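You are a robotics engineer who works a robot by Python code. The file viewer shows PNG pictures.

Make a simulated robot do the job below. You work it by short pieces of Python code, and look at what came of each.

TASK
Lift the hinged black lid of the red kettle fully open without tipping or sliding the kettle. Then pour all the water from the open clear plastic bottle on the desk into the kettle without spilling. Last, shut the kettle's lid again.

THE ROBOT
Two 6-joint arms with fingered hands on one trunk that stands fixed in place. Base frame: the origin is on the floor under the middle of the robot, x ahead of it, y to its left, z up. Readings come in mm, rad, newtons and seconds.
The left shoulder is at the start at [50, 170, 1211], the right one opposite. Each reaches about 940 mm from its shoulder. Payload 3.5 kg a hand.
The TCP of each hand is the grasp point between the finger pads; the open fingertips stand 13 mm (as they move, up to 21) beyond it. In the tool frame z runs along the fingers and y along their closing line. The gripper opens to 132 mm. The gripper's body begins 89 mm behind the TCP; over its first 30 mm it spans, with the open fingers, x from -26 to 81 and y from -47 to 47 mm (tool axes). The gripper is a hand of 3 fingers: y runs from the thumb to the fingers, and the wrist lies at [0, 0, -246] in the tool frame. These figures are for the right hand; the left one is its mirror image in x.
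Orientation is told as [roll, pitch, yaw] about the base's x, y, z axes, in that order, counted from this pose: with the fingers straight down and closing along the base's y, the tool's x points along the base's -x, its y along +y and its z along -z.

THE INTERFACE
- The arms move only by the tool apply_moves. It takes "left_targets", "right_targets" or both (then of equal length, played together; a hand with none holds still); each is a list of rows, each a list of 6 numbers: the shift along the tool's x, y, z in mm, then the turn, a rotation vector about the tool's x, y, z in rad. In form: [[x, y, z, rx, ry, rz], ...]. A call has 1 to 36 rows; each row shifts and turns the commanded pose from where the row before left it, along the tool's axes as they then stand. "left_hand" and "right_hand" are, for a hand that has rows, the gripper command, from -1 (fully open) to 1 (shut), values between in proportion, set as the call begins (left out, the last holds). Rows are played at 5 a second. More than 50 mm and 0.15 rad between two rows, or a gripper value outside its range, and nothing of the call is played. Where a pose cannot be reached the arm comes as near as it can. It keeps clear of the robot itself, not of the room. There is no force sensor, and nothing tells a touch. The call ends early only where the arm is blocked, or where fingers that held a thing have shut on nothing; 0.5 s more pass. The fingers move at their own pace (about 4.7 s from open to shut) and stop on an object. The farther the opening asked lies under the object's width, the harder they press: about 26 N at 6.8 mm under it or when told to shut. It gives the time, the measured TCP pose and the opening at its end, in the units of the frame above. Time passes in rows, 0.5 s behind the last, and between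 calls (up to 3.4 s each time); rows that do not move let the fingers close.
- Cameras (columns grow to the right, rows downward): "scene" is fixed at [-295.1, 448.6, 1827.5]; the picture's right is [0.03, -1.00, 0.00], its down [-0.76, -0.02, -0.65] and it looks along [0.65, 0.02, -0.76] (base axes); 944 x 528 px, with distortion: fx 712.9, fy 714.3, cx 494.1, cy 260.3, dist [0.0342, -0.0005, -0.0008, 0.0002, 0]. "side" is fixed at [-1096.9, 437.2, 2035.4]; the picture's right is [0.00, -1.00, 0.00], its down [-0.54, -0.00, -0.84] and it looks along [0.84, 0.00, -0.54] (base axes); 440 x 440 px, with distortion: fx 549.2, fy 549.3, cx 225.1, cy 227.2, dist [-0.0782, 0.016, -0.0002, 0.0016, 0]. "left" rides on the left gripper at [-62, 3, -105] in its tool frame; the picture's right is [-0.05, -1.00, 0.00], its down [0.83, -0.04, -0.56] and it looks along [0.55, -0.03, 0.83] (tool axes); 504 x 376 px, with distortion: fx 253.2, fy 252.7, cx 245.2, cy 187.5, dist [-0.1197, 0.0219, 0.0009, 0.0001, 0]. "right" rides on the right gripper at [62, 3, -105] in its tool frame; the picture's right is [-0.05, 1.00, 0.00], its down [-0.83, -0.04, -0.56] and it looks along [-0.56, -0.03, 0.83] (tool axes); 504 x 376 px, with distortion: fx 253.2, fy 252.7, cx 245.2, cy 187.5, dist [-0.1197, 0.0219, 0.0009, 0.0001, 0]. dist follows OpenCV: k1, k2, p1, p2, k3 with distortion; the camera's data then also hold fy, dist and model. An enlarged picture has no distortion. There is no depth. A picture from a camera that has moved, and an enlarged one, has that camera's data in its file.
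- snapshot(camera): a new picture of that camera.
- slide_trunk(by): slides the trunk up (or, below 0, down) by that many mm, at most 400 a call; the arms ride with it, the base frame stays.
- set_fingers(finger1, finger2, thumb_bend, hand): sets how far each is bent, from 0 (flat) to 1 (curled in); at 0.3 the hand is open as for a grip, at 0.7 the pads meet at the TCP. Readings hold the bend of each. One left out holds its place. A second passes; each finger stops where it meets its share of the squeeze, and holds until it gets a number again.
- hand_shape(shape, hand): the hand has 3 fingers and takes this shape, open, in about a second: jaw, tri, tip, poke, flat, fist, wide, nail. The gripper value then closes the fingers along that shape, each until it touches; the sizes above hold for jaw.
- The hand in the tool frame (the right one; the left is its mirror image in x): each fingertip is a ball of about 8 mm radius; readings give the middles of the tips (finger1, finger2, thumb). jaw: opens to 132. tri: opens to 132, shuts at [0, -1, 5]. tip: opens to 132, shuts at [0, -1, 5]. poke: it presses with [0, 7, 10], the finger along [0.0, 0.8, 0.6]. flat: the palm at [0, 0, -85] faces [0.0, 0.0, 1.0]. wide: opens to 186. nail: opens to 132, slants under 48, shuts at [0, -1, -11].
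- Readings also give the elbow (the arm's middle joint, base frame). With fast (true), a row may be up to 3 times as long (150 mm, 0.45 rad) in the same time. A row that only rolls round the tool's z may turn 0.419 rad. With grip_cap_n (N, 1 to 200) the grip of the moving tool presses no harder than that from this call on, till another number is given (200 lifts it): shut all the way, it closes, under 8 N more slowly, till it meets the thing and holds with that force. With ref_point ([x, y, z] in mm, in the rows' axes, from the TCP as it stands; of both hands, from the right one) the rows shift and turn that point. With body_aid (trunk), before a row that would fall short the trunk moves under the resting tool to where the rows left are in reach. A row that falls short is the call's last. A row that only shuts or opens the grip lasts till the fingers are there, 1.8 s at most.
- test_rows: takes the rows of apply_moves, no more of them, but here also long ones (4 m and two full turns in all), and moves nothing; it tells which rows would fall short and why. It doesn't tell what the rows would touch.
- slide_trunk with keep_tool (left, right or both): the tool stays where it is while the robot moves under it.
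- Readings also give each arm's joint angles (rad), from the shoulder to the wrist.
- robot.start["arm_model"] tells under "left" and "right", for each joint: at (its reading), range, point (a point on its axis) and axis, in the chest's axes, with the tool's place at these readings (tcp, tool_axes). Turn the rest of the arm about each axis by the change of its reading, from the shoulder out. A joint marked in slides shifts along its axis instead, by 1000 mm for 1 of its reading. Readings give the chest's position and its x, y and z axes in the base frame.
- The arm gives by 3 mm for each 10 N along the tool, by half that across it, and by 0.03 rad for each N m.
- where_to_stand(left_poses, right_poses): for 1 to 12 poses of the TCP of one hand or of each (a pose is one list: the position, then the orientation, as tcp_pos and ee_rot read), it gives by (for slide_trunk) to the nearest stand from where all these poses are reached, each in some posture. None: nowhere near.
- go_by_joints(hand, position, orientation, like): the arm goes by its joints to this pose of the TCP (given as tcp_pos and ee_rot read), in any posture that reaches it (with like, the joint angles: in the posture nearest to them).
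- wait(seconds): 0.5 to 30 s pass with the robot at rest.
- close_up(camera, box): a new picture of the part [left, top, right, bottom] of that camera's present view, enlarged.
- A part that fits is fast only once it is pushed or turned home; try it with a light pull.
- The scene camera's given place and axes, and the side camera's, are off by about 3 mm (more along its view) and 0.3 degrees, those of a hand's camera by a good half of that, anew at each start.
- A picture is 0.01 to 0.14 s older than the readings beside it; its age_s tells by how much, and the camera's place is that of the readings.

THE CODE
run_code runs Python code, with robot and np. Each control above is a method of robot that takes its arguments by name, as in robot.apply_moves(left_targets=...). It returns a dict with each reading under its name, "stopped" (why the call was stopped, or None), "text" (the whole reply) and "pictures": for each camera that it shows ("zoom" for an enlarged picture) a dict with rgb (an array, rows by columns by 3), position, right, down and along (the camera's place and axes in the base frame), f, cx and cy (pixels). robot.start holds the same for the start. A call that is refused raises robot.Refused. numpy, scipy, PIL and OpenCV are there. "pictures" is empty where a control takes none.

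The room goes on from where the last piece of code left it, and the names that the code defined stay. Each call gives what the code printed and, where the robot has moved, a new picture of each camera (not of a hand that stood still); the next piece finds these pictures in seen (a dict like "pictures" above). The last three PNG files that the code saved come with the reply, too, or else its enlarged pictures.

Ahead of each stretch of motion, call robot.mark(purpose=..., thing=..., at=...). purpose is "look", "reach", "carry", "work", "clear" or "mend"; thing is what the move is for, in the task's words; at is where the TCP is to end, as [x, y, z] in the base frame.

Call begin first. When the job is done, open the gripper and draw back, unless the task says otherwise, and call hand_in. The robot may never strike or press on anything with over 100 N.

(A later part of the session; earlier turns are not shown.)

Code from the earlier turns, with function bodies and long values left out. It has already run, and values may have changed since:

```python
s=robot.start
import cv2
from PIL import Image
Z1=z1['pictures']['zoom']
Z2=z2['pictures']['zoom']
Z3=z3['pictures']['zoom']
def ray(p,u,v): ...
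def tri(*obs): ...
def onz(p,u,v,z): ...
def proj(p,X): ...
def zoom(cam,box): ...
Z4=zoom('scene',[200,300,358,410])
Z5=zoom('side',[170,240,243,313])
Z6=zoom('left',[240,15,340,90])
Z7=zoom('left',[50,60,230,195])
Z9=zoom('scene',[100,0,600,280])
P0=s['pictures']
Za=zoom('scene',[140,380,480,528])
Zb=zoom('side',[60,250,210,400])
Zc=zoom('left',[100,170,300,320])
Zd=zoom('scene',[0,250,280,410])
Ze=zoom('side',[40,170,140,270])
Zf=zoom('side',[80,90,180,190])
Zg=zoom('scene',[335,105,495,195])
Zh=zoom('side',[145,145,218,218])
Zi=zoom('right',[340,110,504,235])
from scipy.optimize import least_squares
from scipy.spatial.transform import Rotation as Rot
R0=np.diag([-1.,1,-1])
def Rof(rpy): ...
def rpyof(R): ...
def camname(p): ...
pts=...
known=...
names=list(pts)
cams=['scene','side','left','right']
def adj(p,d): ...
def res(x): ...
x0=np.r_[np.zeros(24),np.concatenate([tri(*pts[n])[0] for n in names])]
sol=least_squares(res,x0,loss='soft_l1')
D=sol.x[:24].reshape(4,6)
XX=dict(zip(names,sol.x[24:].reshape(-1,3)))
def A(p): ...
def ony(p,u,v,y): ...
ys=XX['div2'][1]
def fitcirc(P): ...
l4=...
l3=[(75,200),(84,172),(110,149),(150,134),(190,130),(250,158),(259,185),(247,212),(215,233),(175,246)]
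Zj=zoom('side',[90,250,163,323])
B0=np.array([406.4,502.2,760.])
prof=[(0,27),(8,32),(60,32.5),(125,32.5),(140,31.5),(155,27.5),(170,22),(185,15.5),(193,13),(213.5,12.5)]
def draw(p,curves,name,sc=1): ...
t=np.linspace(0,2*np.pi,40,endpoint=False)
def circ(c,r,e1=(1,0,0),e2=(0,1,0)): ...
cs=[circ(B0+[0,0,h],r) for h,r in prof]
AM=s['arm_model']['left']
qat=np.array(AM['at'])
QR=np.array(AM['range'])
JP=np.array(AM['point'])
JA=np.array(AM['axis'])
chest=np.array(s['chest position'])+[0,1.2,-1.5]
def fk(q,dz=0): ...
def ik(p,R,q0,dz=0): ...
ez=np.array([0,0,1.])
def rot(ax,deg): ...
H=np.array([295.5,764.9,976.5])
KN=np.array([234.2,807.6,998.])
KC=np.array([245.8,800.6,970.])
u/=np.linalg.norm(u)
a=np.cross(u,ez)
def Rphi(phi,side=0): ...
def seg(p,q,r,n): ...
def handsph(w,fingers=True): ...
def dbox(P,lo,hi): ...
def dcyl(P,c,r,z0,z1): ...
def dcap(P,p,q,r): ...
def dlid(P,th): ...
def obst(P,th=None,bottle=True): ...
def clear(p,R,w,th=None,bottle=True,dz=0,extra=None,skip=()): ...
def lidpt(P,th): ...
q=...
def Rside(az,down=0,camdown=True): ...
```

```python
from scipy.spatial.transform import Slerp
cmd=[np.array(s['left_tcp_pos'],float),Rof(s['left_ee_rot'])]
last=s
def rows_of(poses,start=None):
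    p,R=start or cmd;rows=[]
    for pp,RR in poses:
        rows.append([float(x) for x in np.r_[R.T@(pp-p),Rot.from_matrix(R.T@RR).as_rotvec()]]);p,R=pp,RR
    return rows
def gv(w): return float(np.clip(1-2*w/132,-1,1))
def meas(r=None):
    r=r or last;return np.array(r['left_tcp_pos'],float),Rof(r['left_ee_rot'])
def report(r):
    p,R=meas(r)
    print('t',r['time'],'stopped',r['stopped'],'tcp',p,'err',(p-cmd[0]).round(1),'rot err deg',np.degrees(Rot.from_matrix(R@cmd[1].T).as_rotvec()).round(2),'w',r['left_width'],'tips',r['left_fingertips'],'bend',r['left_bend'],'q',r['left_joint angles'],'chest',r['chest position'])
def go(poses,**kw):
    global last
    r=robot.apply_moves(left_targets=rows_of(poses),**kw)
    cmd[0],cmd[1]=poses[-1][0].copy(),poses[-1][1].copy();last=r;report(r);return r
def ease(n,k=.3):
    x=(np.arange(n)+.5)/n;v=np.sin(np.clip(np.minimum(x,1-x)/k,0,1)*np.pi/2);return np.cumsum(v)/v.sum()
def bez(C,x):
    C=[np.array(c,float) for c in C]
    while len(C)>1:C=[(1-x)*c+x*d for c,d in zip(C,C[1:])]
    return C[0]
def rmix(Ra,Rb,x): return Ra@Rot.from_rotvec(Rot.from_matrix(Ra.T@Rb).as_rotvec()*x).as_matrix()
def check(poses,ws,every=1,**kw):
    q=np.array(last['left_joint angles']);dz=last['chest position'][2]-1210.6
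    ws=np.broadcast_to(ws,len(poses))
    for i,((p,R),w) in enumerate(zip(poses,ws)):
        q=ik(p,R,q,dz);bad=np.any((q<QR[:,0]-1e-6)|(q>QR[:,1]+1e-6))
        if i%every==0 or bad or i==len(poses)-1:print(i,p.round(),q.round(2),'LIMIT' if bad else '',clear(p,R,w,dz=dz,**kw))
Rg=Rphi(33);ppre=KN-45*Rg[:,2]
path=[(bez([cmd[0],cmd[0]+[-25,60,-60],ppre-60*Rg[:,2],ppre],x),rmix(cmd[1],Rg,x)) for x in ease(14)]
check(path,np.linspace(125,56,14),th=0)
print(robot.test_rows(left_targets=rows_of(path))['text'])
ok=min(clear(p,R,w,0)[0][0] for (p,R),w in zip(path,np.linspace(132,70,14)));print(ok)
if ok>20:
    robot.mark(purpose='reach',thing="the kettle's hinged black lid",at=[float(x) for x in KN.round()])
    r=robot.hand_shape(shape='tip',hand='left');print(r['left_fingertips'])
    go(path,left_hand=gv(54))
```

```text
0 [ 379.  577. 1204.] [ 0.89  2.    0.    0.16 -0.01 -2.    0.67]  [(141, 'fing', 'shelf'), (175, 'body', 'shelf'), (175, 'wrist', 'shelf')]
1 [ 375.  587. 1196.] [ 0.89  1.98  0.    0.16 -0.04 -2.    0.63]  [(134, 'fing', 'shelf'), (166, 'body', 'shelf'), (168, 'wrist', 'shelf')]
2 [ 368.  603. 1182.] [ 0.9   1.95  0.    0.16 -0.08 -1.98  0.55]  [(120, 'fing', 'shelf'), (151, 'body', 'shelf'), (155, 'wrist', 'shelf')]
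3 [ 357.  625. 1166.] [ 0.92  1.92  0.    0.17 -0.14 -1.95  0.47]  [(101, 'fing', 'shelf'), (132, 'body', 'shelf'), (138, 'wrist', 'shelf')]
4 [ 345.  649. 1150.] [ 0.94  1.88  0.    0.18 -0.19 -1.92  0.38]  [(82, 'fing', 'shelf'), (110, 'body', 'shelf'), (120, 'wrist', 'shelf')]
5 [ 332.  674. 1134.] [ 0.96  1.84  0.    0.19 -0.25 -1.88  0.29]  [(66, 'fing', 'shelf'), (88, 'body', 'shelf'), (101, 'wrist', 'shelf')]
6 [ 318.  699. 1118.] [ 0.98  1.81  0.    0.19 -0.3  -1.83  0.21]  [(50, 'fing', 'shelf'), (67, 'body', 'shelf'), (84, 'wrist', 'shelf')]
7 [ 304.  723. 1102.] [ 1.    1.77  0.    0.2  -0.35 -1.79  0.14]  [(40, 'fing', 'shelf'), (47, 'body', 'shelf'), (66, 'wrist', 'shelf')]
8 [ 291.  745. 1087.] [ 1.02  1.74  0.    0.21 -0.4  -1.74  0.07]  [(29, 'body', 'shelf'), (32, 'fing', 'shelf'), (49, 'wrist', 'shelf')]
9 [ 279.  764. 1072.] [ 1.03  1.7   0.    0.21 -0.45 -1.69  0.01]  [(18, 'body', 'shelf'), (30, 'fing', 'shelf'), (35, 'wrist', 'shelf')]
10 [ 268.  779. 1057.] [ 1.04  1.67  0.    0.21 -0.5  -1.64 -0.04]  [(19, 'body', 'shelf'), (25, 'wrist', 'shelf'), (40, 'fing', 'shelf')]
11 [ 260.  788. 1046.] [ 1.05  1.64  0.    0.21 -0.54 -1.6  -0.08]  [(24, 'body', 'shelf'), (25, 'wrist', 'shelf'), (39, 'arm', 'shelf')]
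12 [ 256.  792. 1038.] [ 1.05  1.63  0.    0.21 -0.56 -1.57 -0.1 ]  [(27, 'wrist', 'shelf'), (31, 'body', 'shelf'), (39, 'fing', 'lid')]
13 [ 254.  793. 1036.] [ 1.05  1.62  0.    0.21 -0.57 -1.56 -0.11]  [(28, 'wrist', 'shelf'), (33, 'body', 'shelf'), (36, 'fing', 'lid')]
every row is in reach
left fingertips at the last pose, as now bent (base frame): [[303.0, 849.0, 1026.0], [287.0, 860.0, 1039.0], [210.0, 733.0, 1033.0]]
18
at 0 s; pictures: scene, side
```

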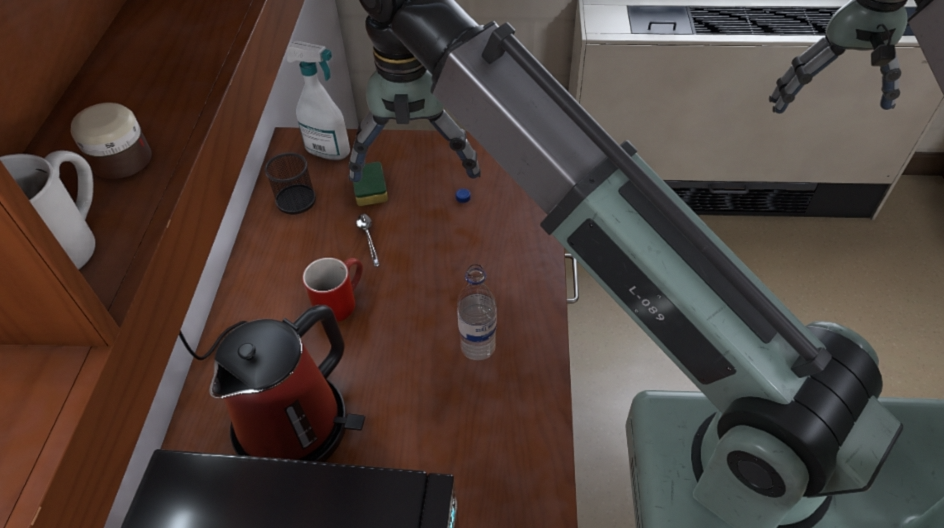

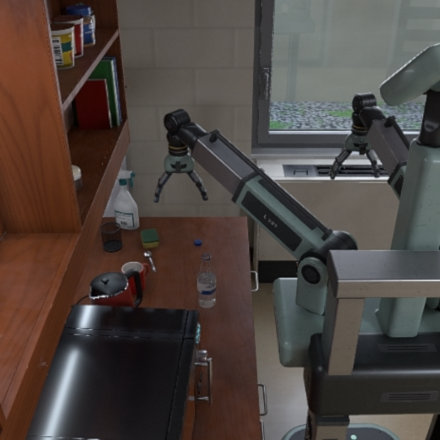

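```python
Rg=Rphi(35);ppre=KN-45*Rg[:,2]
path=[(bez([cmd[0],cmd[0]+[-25,45,-75],ppre+[32,-45,30],ppre],x),rmix(cmd[1],Rg,x)) for x in ease(14)]
check(path,np.linspace(125,56,14),th=0)
ok=min(clear(p,R,w,0)[0][0] for (p,R),w in zip(path,np.linspace(132,70,14)));print(ok)
if ok>25:
    robot.mark(purpose='reach',thing="the kettle's hinged black lid",at=[float(x) for x in KN.round()])
    r=robot.hand_shape(shape='tip',hand='left');print(r['left_fingertips'])
    go(path,left_hand=gv(54))
    L1=zoom('left',[130,130,370,310]);L2=zoom('left',[130,10,370,190]);S1=zoom('scene',[130,220,400,410])
```

```text
0 [ 379.  577. 1203.] [ 0.88  2.    0.    0.16 -0.01 -2.    0.67]  [(142, 'fing', 'shelf'), (175, 'body', 'shelf'), (176, 'wrist', 'shelf')]
1 [ 375.  584. 1193.] [ 0.89  1.98  0.    0.16 -0.04 -1.99  0.63]  [(137, 'fing', 'shelf'), (169, 'body', 'shelf'), (171, 'wrist', 'shelf')]
2 [ 368.  597. 1177.] [ 0.89  1.95  0.    0.16 -0.09 -1.97  0.56]  [(126, 'fing', 'shelf'), (157, 'body', 'shelf'), (161, 'wrist', 'shelf')]
3 [ 358.  616. 1158.] [ 0.9   1.91  0.    0.16 -0.14 -1.94  0.48]  [(111, 'fing', 'shelf'), (142, 'body', 'shelf'), (148, 'wrist', 'shelf')]
4 [ 346.  637. 1139.] [ 0.92  1.87  0.    0.17 -0.2  -1.91  0.4 ]  [(97, 'fing', 'shelf'), (123, 'body', 'shelf'), (133, 'wrist', 'shelf')]
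5 [ 334.  660. 1121.] [ 0.94  1.83  0.    0.17 -0.26 -1.87  0.32]  [(85, 'fing', 'shelf'), (104, 'body', 'shelf'), (117, 'wrist', 'shelf')]
6 [ 321.  684. 1104.] [ 0.96  1.79  0.    0.18 -0.32 -1.82  0.24]  [(71, 'fing', 'shelf'), (84, 'body', 'shelf'), (101, 'wrist', 'shelf')]
7 [ 307.  707. 1088.] [ 0.98  1.75  0.    0.19 -0.37 -1.78  0.17]  [(61, 'fing', 'shelf'), (64, 'body', 'shelf'), (84, 'wrist', 'shelf')]
8 [ 294.  730. 1074.] [ 0.99  1.72  0.    0.19 -0.42 -1.73  0.1 ]  [(47, 'body', 'shelf'), (52, 'fing', 'shelf'), (66, 'wrist', 'shelf')]
9 [ 282.  751. 1061.] [ 1.01  1.68  0.    0.2  -0.48 -1.68  0.04]  [(37, 'body', 'shelf'), (48, 'fing', 'shelf'), (50, 'wrist', 'shelf')]
10 [ 270.  770. 1049.] [ 1.02  1.65  0.    0.21 -0.53 -1.63 -0.02]  [(33, 'body', 'shelf'), (39, 'wrist', 'shelf'), (51, 'fing', 'lid')]
11 [ 262.  783. 1041.] [ 1.03  1.63  0.    0.21 -0.57 -1.59 -0.06]  [(34, 'body', 'shelf'), (34, 'wrist', 'shelf'), (42, 'fing', 'lid')]
12 [ 257.  790. 1036.] [ 1.03  1.62  0.    0.21 -0.6  -1.57 -0.08]  [(33, 'wrist', 'shelf'), (36, 'body', 'shelf'), (37, 'fing', 'lid')]
13 [ 255.  793. 1035.] [ 1.03  1.61  0.    0.21 -0.61 -1.56 -0.09]  [(32, 'wrist', 'shelf'), (35, 'fing', 'lid'), (37, 'body', 'shelf')]
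32
[[-11.7, 73.5, 5.2], [11.6, 74.0, 4.9], [-0.1, -75.5, 3.7]]
t 4.8 stopped None tcp [ 256.8  792.  1035.2] err [ 1.5 -0.7  0.3] rot err deg [-0.31 -0.12  0.18] w 53.6 tips [[-12.1, 34.6, 4.4], [11.8, 35.2, 4.8], [-0.3, -35.7, 4.5]] bend [0.54, 0.54, 0.54] q [1.035, 1.616, 0.0, 0.209, -0.606, -1.567, -0.089] chest [-0.4, 0.7, 1210.6]
at 5 s; pictures: scene, left, side, 025_zoom.png, 026_zoom.png, 027_zoom.png
```

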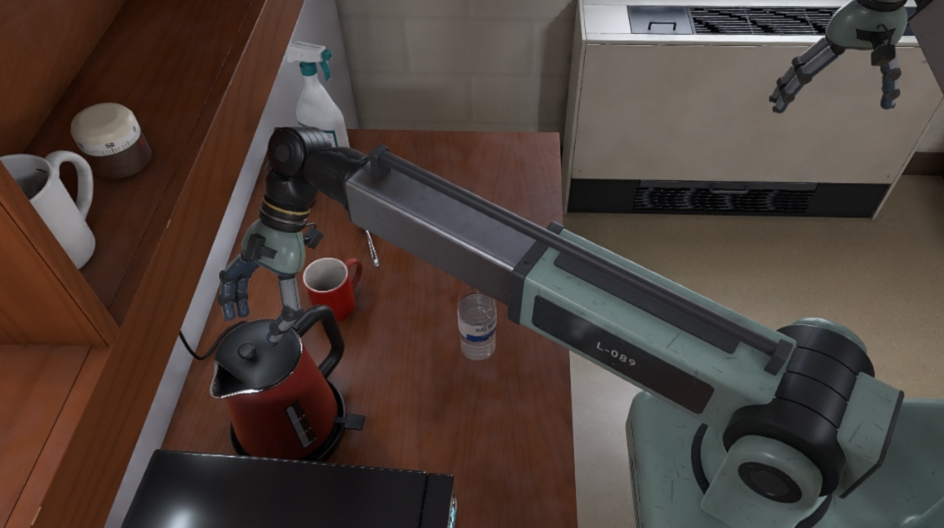

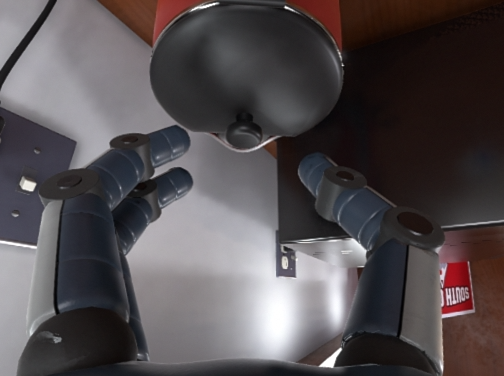

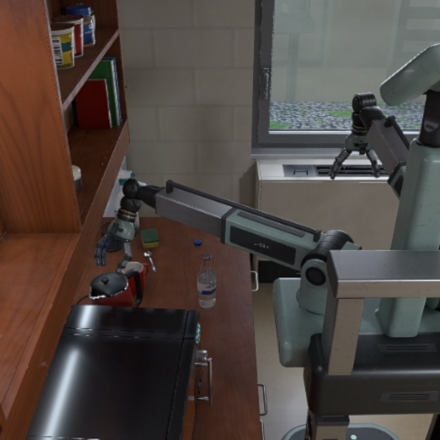

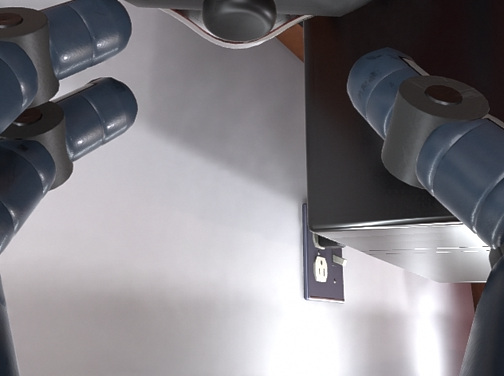

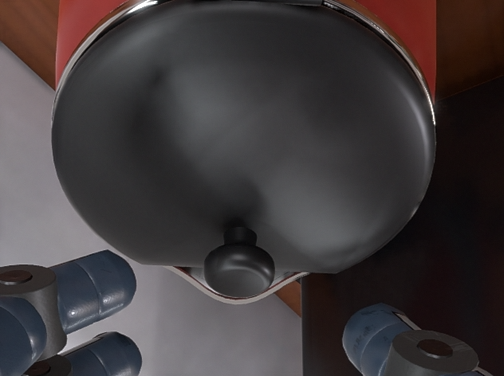

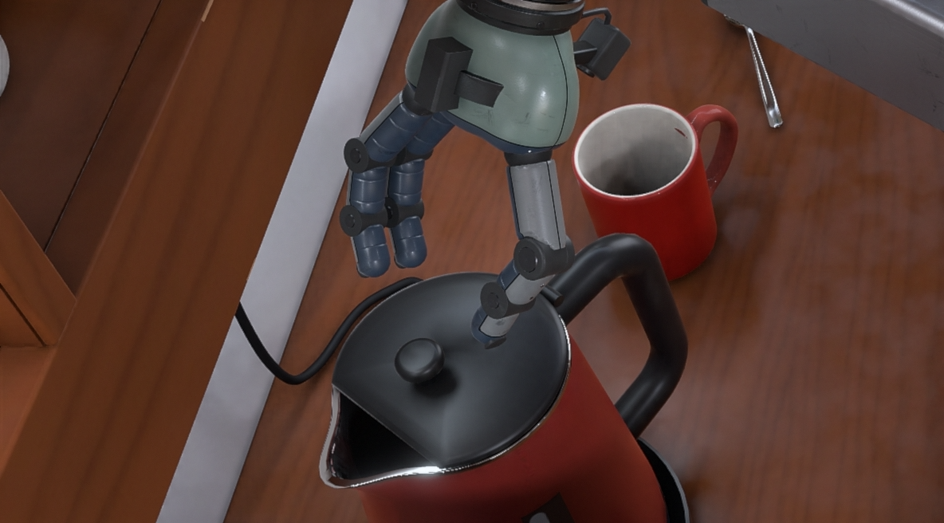

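```python
L3=zoom('left',[202,95,286,158]);L4=zoom('left',[190,0,310,60]);S2=zoom('scene',[180,285,338,373])
def up(p,name,sc=2): Image.fromarray(cv2.resize((255*(p['rgb']/255.)**.7).astype(np.uint8),None,fx=sc,fy=sc,interpolation=cv2.INTER_CUBIC)).save(name)
p,R=meas()
tips=[p+R@np.array(x) for x in last['left_fingertips']]
def ball(pic,c,r):
    d=c-pic['position'];d/=np.linalg.norm(d);e1=np.cross(d,ez);e1/=np.linalg.norm(e1);return circ(c,r,e1,np.cross(d,e1))
def knobc(K): return [circ(K+ez*5.5*np.sin(b),6.2+5.5*np.cos(b)) for b in np.radians([-50,0,50])]+[circ(K-15*ez,5.5)]
draw(L3,knobc(KN),'o1.png',2)
draw(L4,[circ(H+k*a,3,u,ez) for k in(-14.5,0,14.5)]+[circ(KC+3*ez,60)],'o2.png',2)
draw(A(S2),knobc(KN)+[ball(A(S2),c,8) for c in tips]+[circ(H+k*a,3,u,ez) for k in(-14.5,14.5)],'o3.png',1)
```

```text
at 5 s; pictures: o1.png, o2.png, o3.png
```

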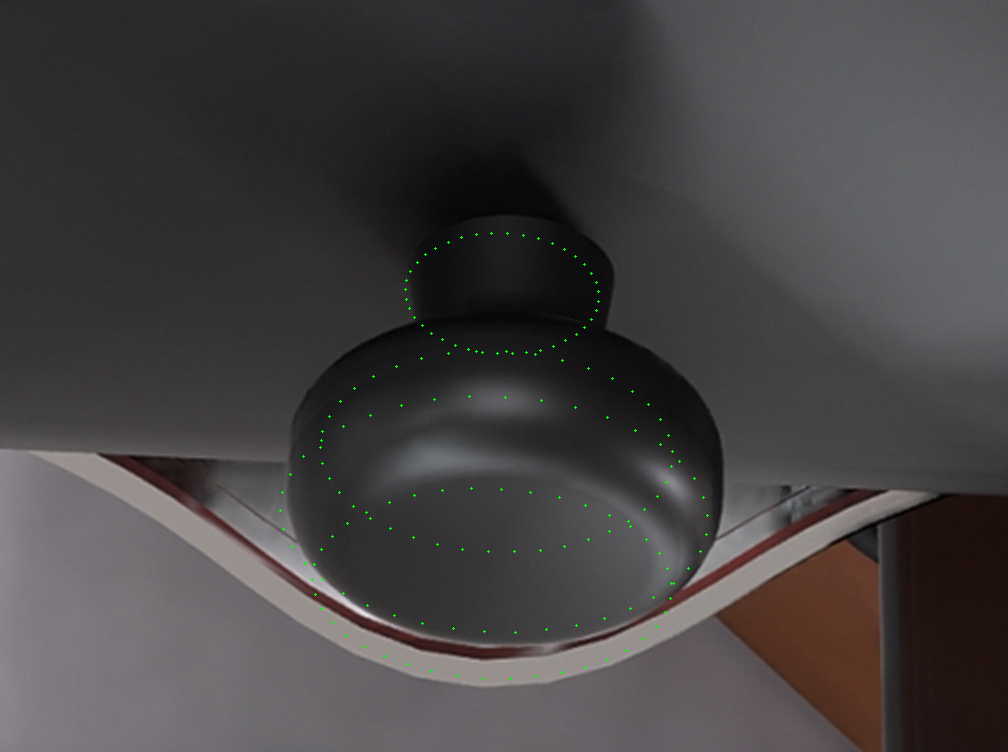

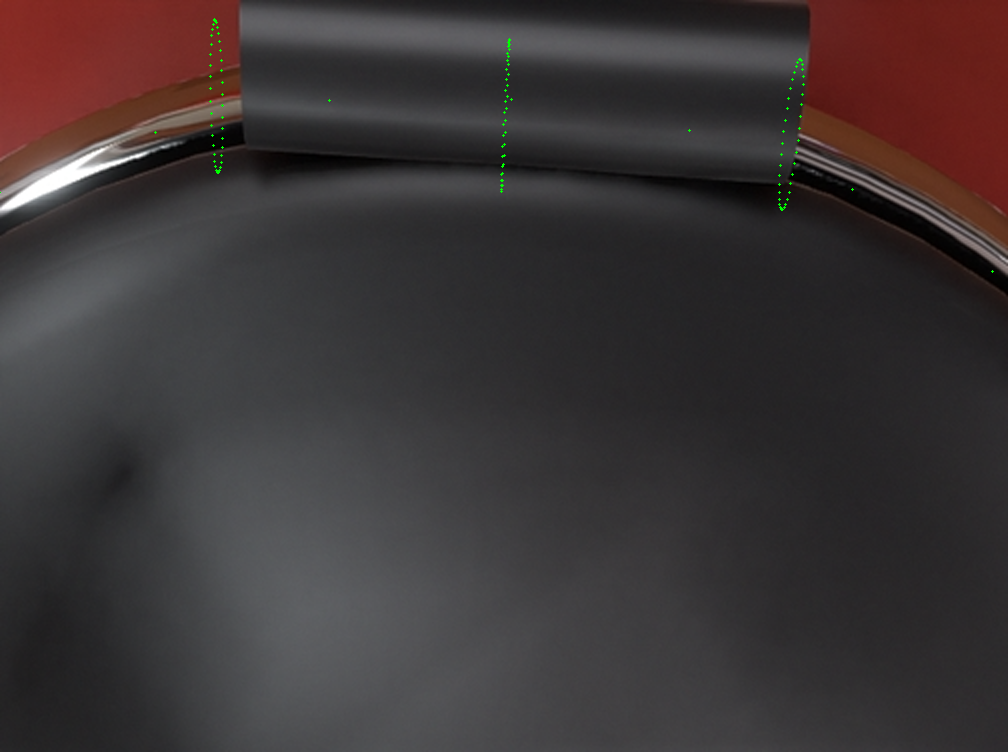

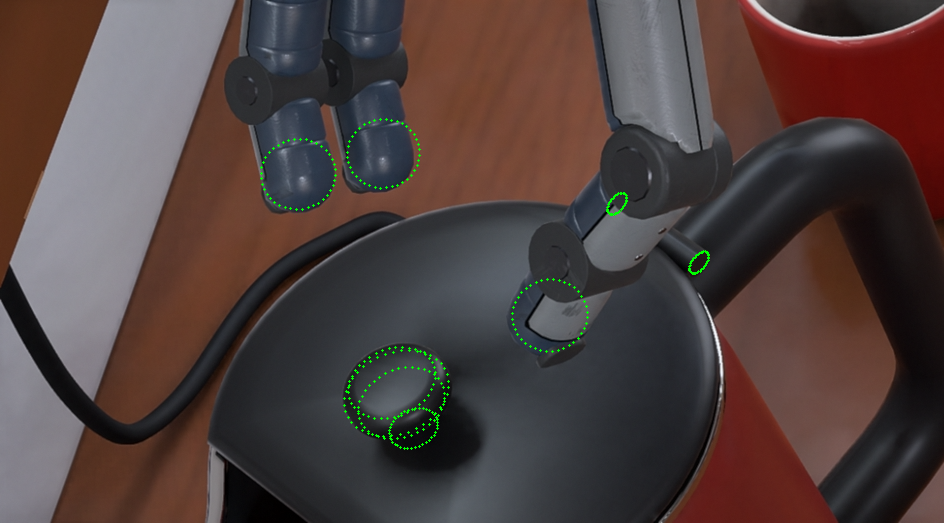

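```python
def atcmd(pic):
    p,R=meas();q=dict(pic);M=cmd[1]@R.T
    q['position']=cmd[0]+M@(pic['position']-p)
    for k in('right','down','along'):q[k]=M@pic[k]
    return q
for nm,f in(('meas',lambda x:x),('cmd',atcmd)):
    print(nm,'knob',tri((f(L3),252.7,238.7),(A(Z4),318,243),(A(Z3),149,170)),tri((f(L3),252.7,238.7),(A(Z4),318,243)))
    print(' stem base',tri((f(L3),256,138),(A(Zj),382/4-.4,130+292/4-.4)))
    hl=tri((f(L4),120.5,33),(A(Z4),493,93),(A(Z3),218,131));hr=tri((f(L4),399.5,51),(A(Z4),560,139),(A(Z3),251,145));print(' hinge',hl,hr,(hl[0]+hr[0])/2)
    e=onz(f(L4),123,74,976)-onz(f(L4),394,92,976);print(' axis',np.degrees(np.arctan2(e[1],e[0])))
    e=onz(f(L2),137,264,973)-onz(f(L2),338,273.5,973);print(' chord',np.degrees(np.arctan2(e[1],e[0])),np.degrees(np.arctan2(a[1],a[0])))
    print(' lid',fitcirc([onz(f(L2),*q,972) for q in[(137,264),(80,215),(53,150),(62,92),(110,30),(380,36),(425,100),(433,160),(405,225),(338,273)]]))
e=onz(A(Z4),167,283,973)-onz(A(Z4),352,427,973);print(' chord scene',np.degrees(np.arctan2(e[1],e[0])))
```

```text
meas knob (array([235.1, 807.3, 996.6]), [1.1, 0.6, 0.6]) (array([234.9, 807.2, 996.2]), [0.8, 0.8])
 stem base (array([234.6, 807.3, 982.6]), [0.6, 0.6])
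 hinge (array([303.8, 776.5, 975.9]), [1.3, 0.5, 0.8]) (array([287.8, 752.6, 976.2]), [0.5, 0.6, 0.5]) [295.8  764.55 976.05]
 axis 54.84113175963441
 chord 54.90720562049935 54.76864261091389
 lid (array([242.208, 801.206]), np.float64(60.4814475530612), np.float64(0.6238987160791805))
cmd knob (array([234.7, 807.2, 997.2]), [0.8, 0.4, 0.4]) (array([234.6, 807.2, 996.9]), [0.6, 0.6])
 stem base (array([234. , 807.4, 983.2]), [0.3, 0.3])
 hinge (array([302.9, 776.3, 976.9]), [0.9, 0.3, 0.6]) (array([287.1, 752.6, 977.1]), [0.1, 0.4, 0.3]) [295.   764.45 977.  ]
 axis 54.772542056093194
 chord 54.96316058342893 54.76864261091389
 lid (array([240.774, 802.291]), np.float64(60.47569881221784), np.float64(0.7040221608831817))
 chord scene 55.18817289355819
at 5 s; pictures: none, as the robot has not moved
```

```python
H=np.array([295.4,764.5,976.5]);KN=np.array([234.7,807.2,997.]);KC=np.array([245.0,800.0,970.])
a=np.array([np.cos(np.radians(54.9)),np.sin(np.radians(54.9)),0]);u=np.cross(ez,a)
G=KN+[0,0,1.2];off=np.array([0,2.,4.7])
def lidpose(th,phi):
    R=Rphi(phi);return lidpt(G,th)-R@off,R
pg,Rg=lidpose(0,32)
robot.mark(purpose='reach',thing="the kettle's hinged black lid",at=[float(x) for x in pg.round()])
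go([(bez([cmd[0],pg],x),rmix(cmd[1],Rg,x)) for x in ease(5,.5)],left_hand=gv(30))
go([(pg,Rg)]*3,left_hand=1,grip_cap_n=6)
L1=zoom('left',[150,100,340,240]);S2=zoom('scene',[180,310,338,398]);S3=zoom('side',[80,245,153,318])
```

```text
t 6.5 stopped None tcp [ 235.8  802.8 1004.3] err [ 0.2 -1.3  2.1] rot err deg [-0.02  0.05  0.01] w 30.1 tips [[-11.9, 22.2, 4.1], [12.3, 22.6, 5.5], [0.7, -23.6, 3.9]] bend [0.61, 0.61, 0.61] q [1.086, 1.574, 0.0, 0.209, -0.557, -1.508, -0.11] chest [-0.4, 0.7, 1210.6]
t 8.0 stopped None tcp [ 235.6  802.4 1004.5] err [ 0.  -1.7  2.3] rot err deg [ 0.02  0.02 -0.02] w 15.2 tips [[-11.7, 16.6, 4.2], [12.1, 15.5, 5.3], [-0.1, -15.4, 4.1]] bend [0.65, 0.66, 0.66] q [1.086, 1.574, 0.0, 0.209, -0.557, -1.506, -0.11] chest [-0.5, 0.6, 1210.6]
at 8 s; pictures: scene, left, side, 034_zoom.png, 035_zoom.png, 036_zoom.png
```

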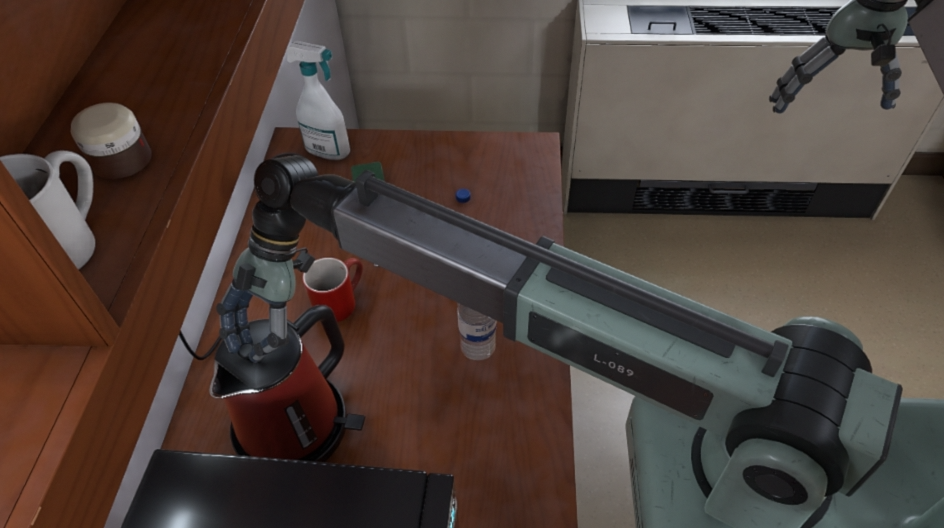

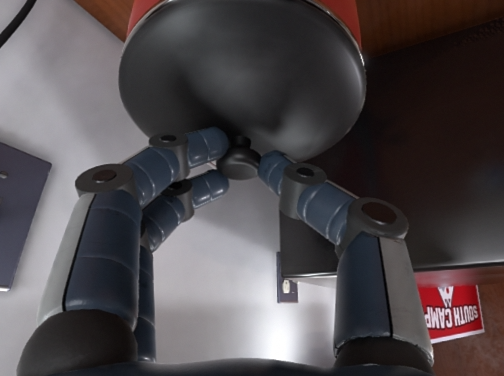

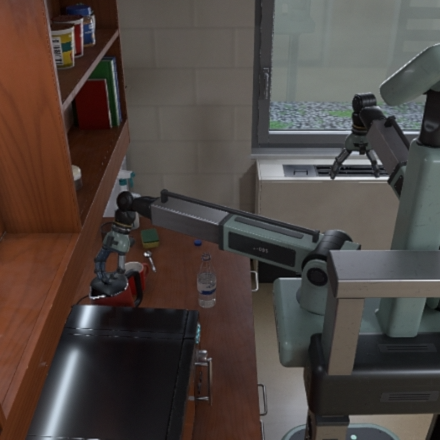

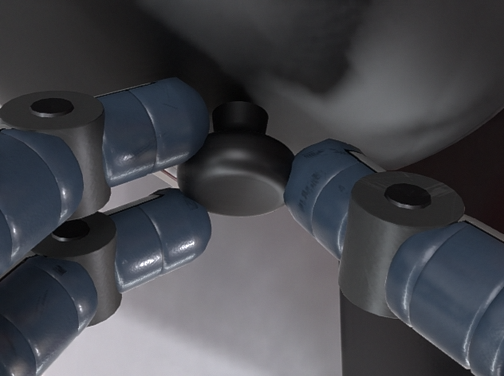

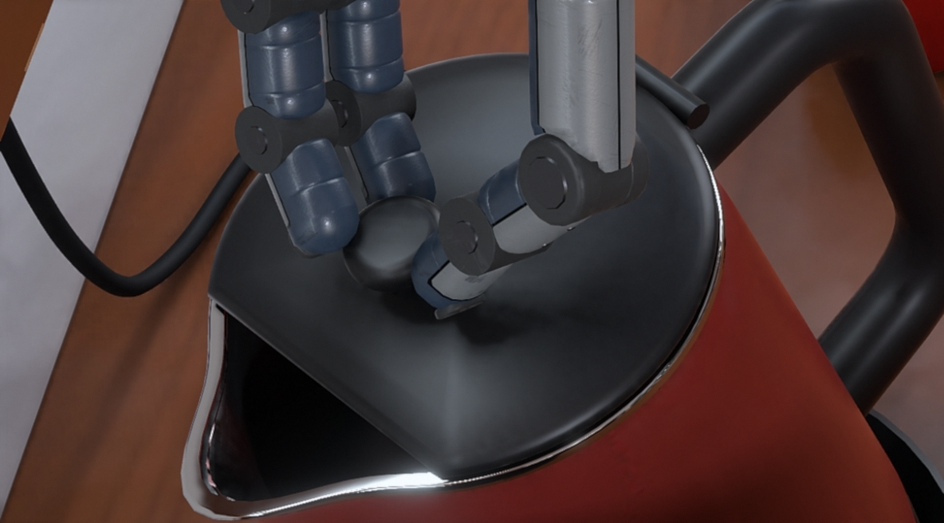

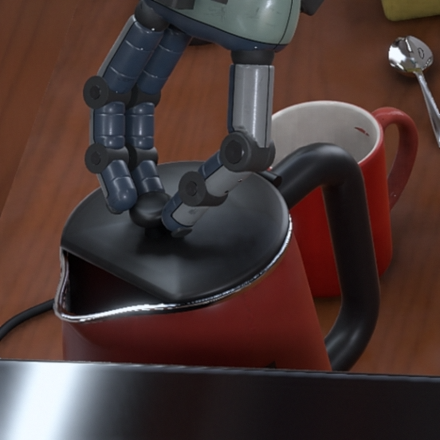

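```python
def totool(X):
    p,R=meas();return (R.T@(np.array(X)-p)).round(1)
o,d=ray(L1,235,175);k=(KN-o)@d;print('knob in tool',totool(o+d*k),totool(KN))
ZK=Z1
def gray(p): return cv2.GaussianBlur(cv2.cvtColor(np.ascontiguousarray(p['rgb']),cv2.COLOR_RGB2GRAY).astype(np.float32),(0,0),1)
def kshift(ref=None):
    Z=zoom('scene',[190,280,390,480]);g0=gray(ref or ZK);g1=gray(Z);out={}
    for n,(x0,y0,x1,y1) in dict(spout=(255,262,300,312),gauge=(455,320,545,440),switch=(595,342,672,398),handle=(555,170,620,235)).items():
        m=cv2.matchTemplate(g1[y0-25:y1+25,x0-25:x1+25],g0[y0:y1,x0:x1],cv2.TM_CCOEFF_NORMED)
        _,v,_,(i,j)=cv2.minMaxLoc(m)
        fx=fy=0
        if 0<i<50 and 0<j<50:
            fx=.5*(m[j,i-1]-m[j,i+1])/(m[j,i-1]-2*v+m[j,i+1]);fy=.5*(m[j-1,i]-m[j+1,i])/(m[j-1,i]-2*v+m[j+1,i])
        out[n]=(round(float((i+fx-25)*.55),2),round(float((j+fy-25)*.55),2),round(v,2))
    print('kettle shift mm (right,down,score)',out);return Z
Z=kshift()
p,R=meas();tips=[p+R@np.array(x) for x in last['left_fingertips']];print(np.round(tips,1))
draw(A(S2),knobc(KN)[1:2]+[ball(A(S2),c,8) for c in tips],'o1.png',1)
draw(A(S3),knobc(KN)[1:2]+[ball(A(S3),c,8) for c in tips],'o2.png',2)
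draw(L1,knobc(KN)[1:2]+[ball(L1,c,8) for c in tips],'o3.png',2)
```

```text
knob in tool [-0.6  4.6  8. ] [-1.   3.4  8.2]
kettle shift mm (right,down,score) {'spout': (-0.05, -0.01, 0.99), 'gauge': (-0.02, -0.0, 1.0), 'switch': (-0.01, -0.01, 1.0), 'handle': (-0.0, -0.01, 1.0)}
[[ 251.4  811.6  994.7]
 [ 233.8  822.6 1006.4]
 [ 225.   791.  1001. ]]
at 8 s; pictures: o1.png, o2.png, o3.png
```

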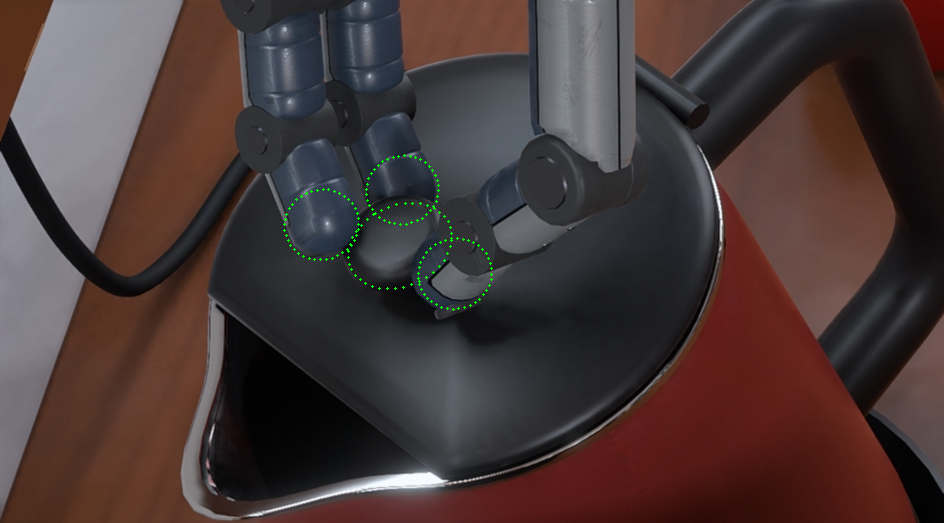

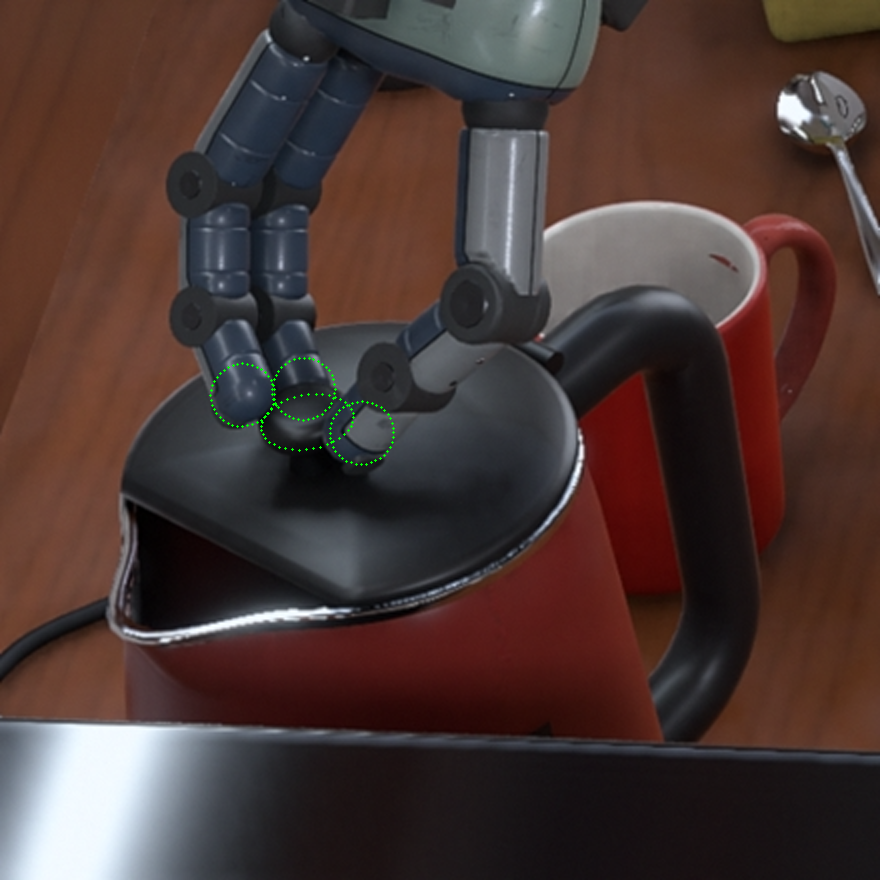

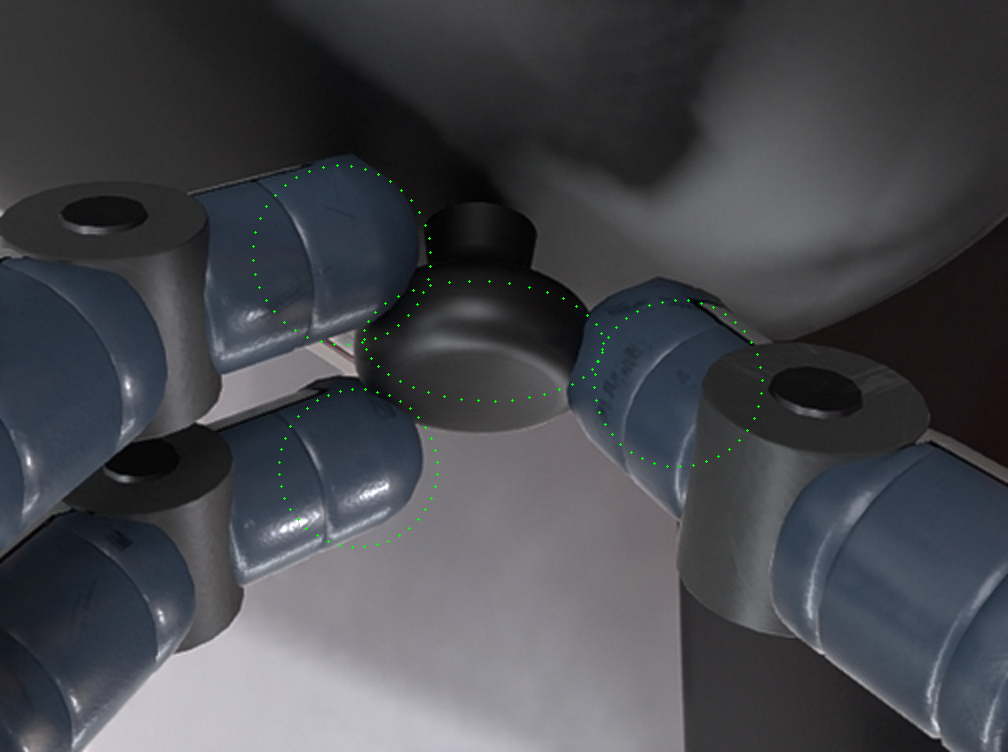

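```python
cmd[0]=cmd[0]+[0.2,-1.3,1.7]
go([(cmd[0]-[0,0,1.5],cmd[1]),(cmd[0]-[0,0,3.0],cmd[1])],grip_cap_n=1.2)
L1=zoom('left',[150,100,340,240])
off=cmd[1].T@(KN-cmd[0]);G=KN.copy();print(off,totool(KN))
def phi_of(th): return 32+th*(80-32)/105
path=[lidpose(0,32)]*2+[lidpose(th,phi_of(th)) for th in 72*ease(15,.25)]
robot.mark(purpose='work',thing="the kettle's hinged black lid",at=[float(x) for x in lidpose(100,phi_of(100))[0].round()])
go(path,grip_cap_n=5)
Z=kshift();L2=zoom('left',[150,100,340,240]);S3=zoom('side',[80,215,180,315])
```

```text
t 8.9 stopped None tcp [ 235.6  802.6 1004.2] err [-0.2 -0.2  3.3] rot err deg [ 0.06 -0.    0.  ] w 15.2 tips [[-12.2, 17.1, 5.3], [12.1, 15.5, 5.3], [-0.3, -16.3, 3.8]] bend [0.65, 0.65, 0.66] q [1.086, 1.574, 0.0, 0.209, -0.557, -1.506, -0.108] chest [-0.6, 0.2, 1210.7]
[0.826 2.949 5.098] [-1.   3.2  7.9]
t 11.6 stopped stopped in row 12 (left hand): the held thing left the tool; the commanded pose is now the measured one tcp [ 269.3  780.8 1046.9] err [-25.7  19.6  -7.9] rot err deg [-6.75 -9.68  0.1 ] w 0.0 tips [[-11.9, 6.4, 6.4], [11.7, 5.4, 5.9], [0.2, -5.0, 4.4]] bend [0.7, 0.71, 0.7] q [0.918, 1.545, 0.0, 0.204, -0.927, -1.587, 0.047] chest [-0.3, 0.7, 1210.6]
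kettle shift mm (right,down,score) {'spout': (-0.04, 0.01, 1.0), 'gauge': (-0.04, 0.01, 1.0), 'switch': (-0.02, -0.01, 1.0), 'handle': (-0.02, -0.03, 1.0)}
at 12 s; pictures: scene, left, side, 042_zoom.png, 043_zoom.png, 044_zoom.png
```

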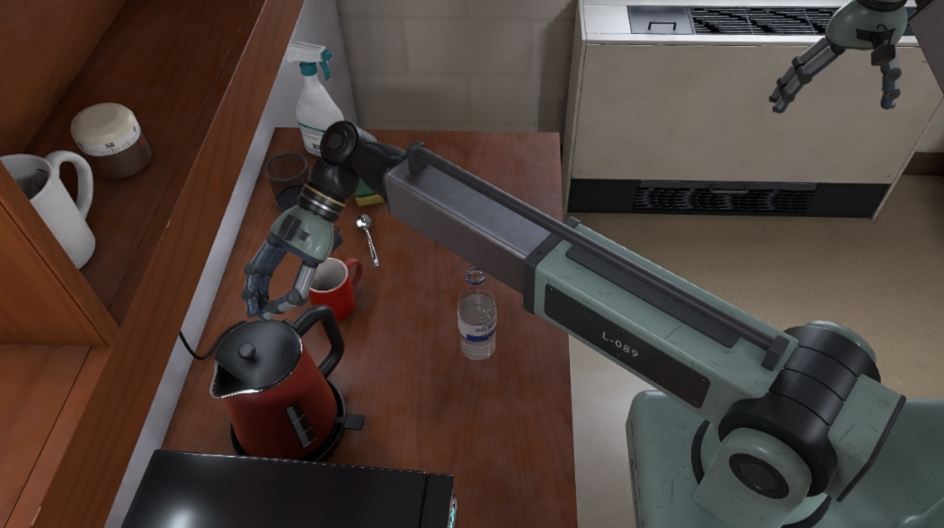

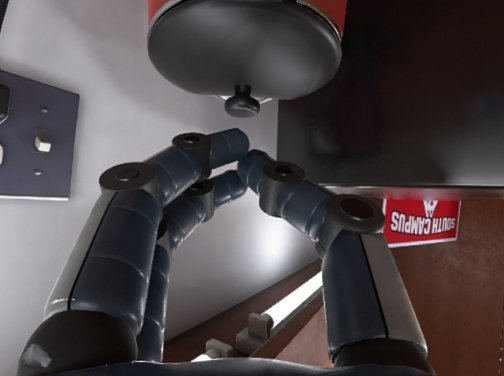

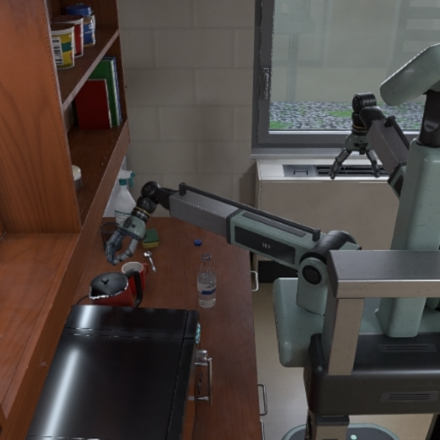

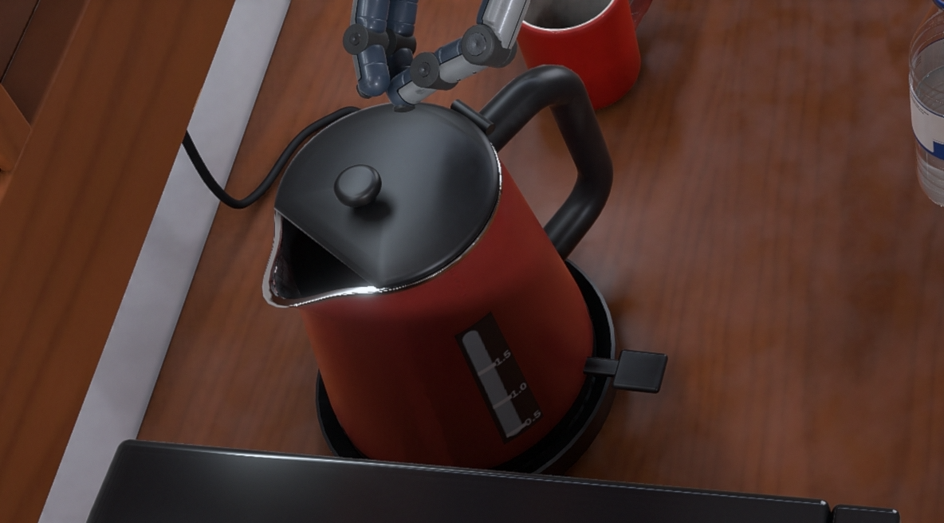

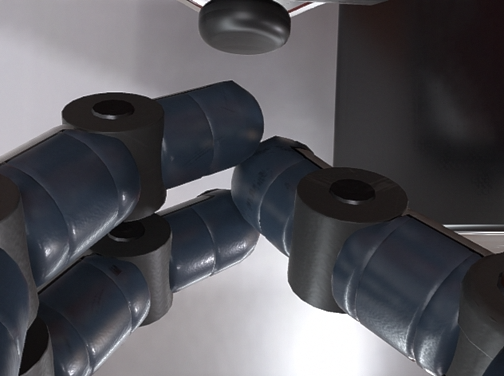

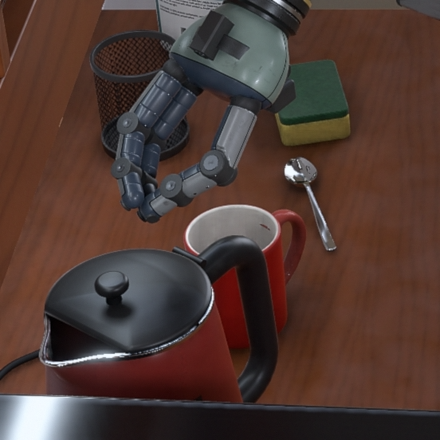

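```python
cmd[0],cmd[1]=meas()
def Rphi(phi,side=0):
    z=np.sin(np.radians(phi))*u-np.cos(np.radians(phi))*ez
    return np.c_[np.cross(a,z),a,z]@rot([1,0,0],-side)
SIDE=8
Rg=Rphi(20.5,SIDE);off=np.array([0,2.6,4.7]);G=KN+[0,0,-1.5]
pg=G-Rg@off
print(pg,'wrist',pg-246*Rg[:,2],[(pg+Rg@np.array(x)).round(1) for x in([-12,16,4.8],[12,16,4.8],[0,-16,4.1])])
path=[(bez([cmd[0],pg+[14,-10,24],pg],x),rmix(cmd[1],Rg,x)) for x in ease(9,.5)]
check(path,30,th=0,skip=[('fing','lid'),('fing','kettle')])
if min(clear(p,R,30,0,skip=[('fing','lid'),('fing','kettle')])[0][0] for p,R in path)>18:
    robot.mark(purpose='mend',thing="the kettle's hinged black lid",at=[float(x) for x in pg.round()])
    go(path,left_hand=gv(30),grip_cap_n=12)
    L1=zoom('left',[150,100,340,240]);S2=zoom('scene',[180,310,338,398]);S3=zoom('side',[80,245,153,318])
    p,R=meas();tips=[p+R@np.array(x) for x in last['left_fingertips']];print(np.round(tips,1),totool(KN))
    draw(A(S2),knobc(KN)[1:2]+[ball(A(S2),c,8) for c in tips],'o1.png',1)
    draw(A(S3),knobc(KN)[1:2]+[ball(A(S3),c,8) for c in tips],'o2.png',2)
    draw(L1,knobc(KN)[1:2]+[ball(L1,c,8) for c in tips],'o3.png',2)
```

```text
[234.073 803.694 999.521] wrist [ 284.186  726.628 1227.699] [array([252. , 811.2, 993. ]), array([ 233.6,  824.2, 1001.4]), array([223.5, 792.5, 993.6])]
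0 [ 268.  782. 1045.] [ 0.92  1.55  0.    0.2  -0.91 -1.58  0.04]  [(62, 'fing', 'handle'), (64, 'body', 'shelf'), (68, 'wrist', 'shelf')]
1 [ 264.  784. 1041.] [ 0.94  1.56  0.    0.2  -0.86 -1.56  0.03]  [(60, 'fing', 'handle'), (62, 'body', 'shelf'), (65, 'wrist', 'shelf')]
2 [ 259.  787. 1035.] [ 0.97  1.57  0.    0.2  -0.78 -1.53 -0.  ]  [(57, 'fing', 'handle'), (58, 'body', 'shelf'), (59, 'wrist', 'shelf')]
3 [ 253.  791. 1027.] [ 1.01  1.58  0.    0.19 -0.69 -1.49 -0.04]  [(52, 'wrist', 'shelf'), (55, 'body', 'shelf'), (55, 'fing', 'handle')]
4 [ 247.  795. 1019.] [ 1.06  1.59  0.    0.19 -0.58 -1.45 -0.08]  [(45, 'wrist', 'shelf'), (52, 'body', 'shelf'), (53, 'fing', 'handle')]
5 [ 242.  799. 1011.] [ 1.1   1.6   0.    0.18 -0.48 -1.42 -0.13]  [(37, 'wrist', 'shelf'), (47, 'arm', 'shelf'), (50, 'body', 'shelf')]
6 [ 237.  801. 1005.] [ 1.14  1.6   0.    0.18 -0.4  -1.4  -0.17]  [(31, 'wrist', 'shelf'), (38, 'arm', 'shelf'), (50, 'body', 'shelf')]
7 [ 235.  803. 1001.] [ 1.16  1.6   0.    0.18 -0.34 -1.39 -0.2 ]  [(26, 'wrist', 'shelf'), (32, 'arm', 'shelf'), (51, 'body', 'shelf')]
8 [ 234.  804. 1000.] [ 1.17  1.6   0.    0.18 -0.32 -1.39 -0.21]  [(25, 'wrist', 'shelf'), (30, 'arm', 'shelf'), (51, 'body', 'shelf')]
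t 14.3 stopped None tcp [ 232.7  803.9 1000.4] err [-1.4  0.2  0.9] rot err deg [ 0.33  0.06 -0.17] w 28.2 tips [[-12.2, 23.0, 6.2], [11.3, 23.1, 4.6], [-0.5, -23.3, 3.8]] bend [0.61, 0.61, 0.62] q [1.173, 1.6, 0.0, 0.182, -0.323, -1.381, -0.216] chest [-0.5, 0.7, 1210.6]
[[ 254.8  817.2  993.4]
 [ 237.3  829.5 1003.2]
 [ 218.1  786.7  993.6]] [-1.   3.3  3.8]
at 14 s; pictures: scene, left, side, o1.png, o2.png, o3.png
```

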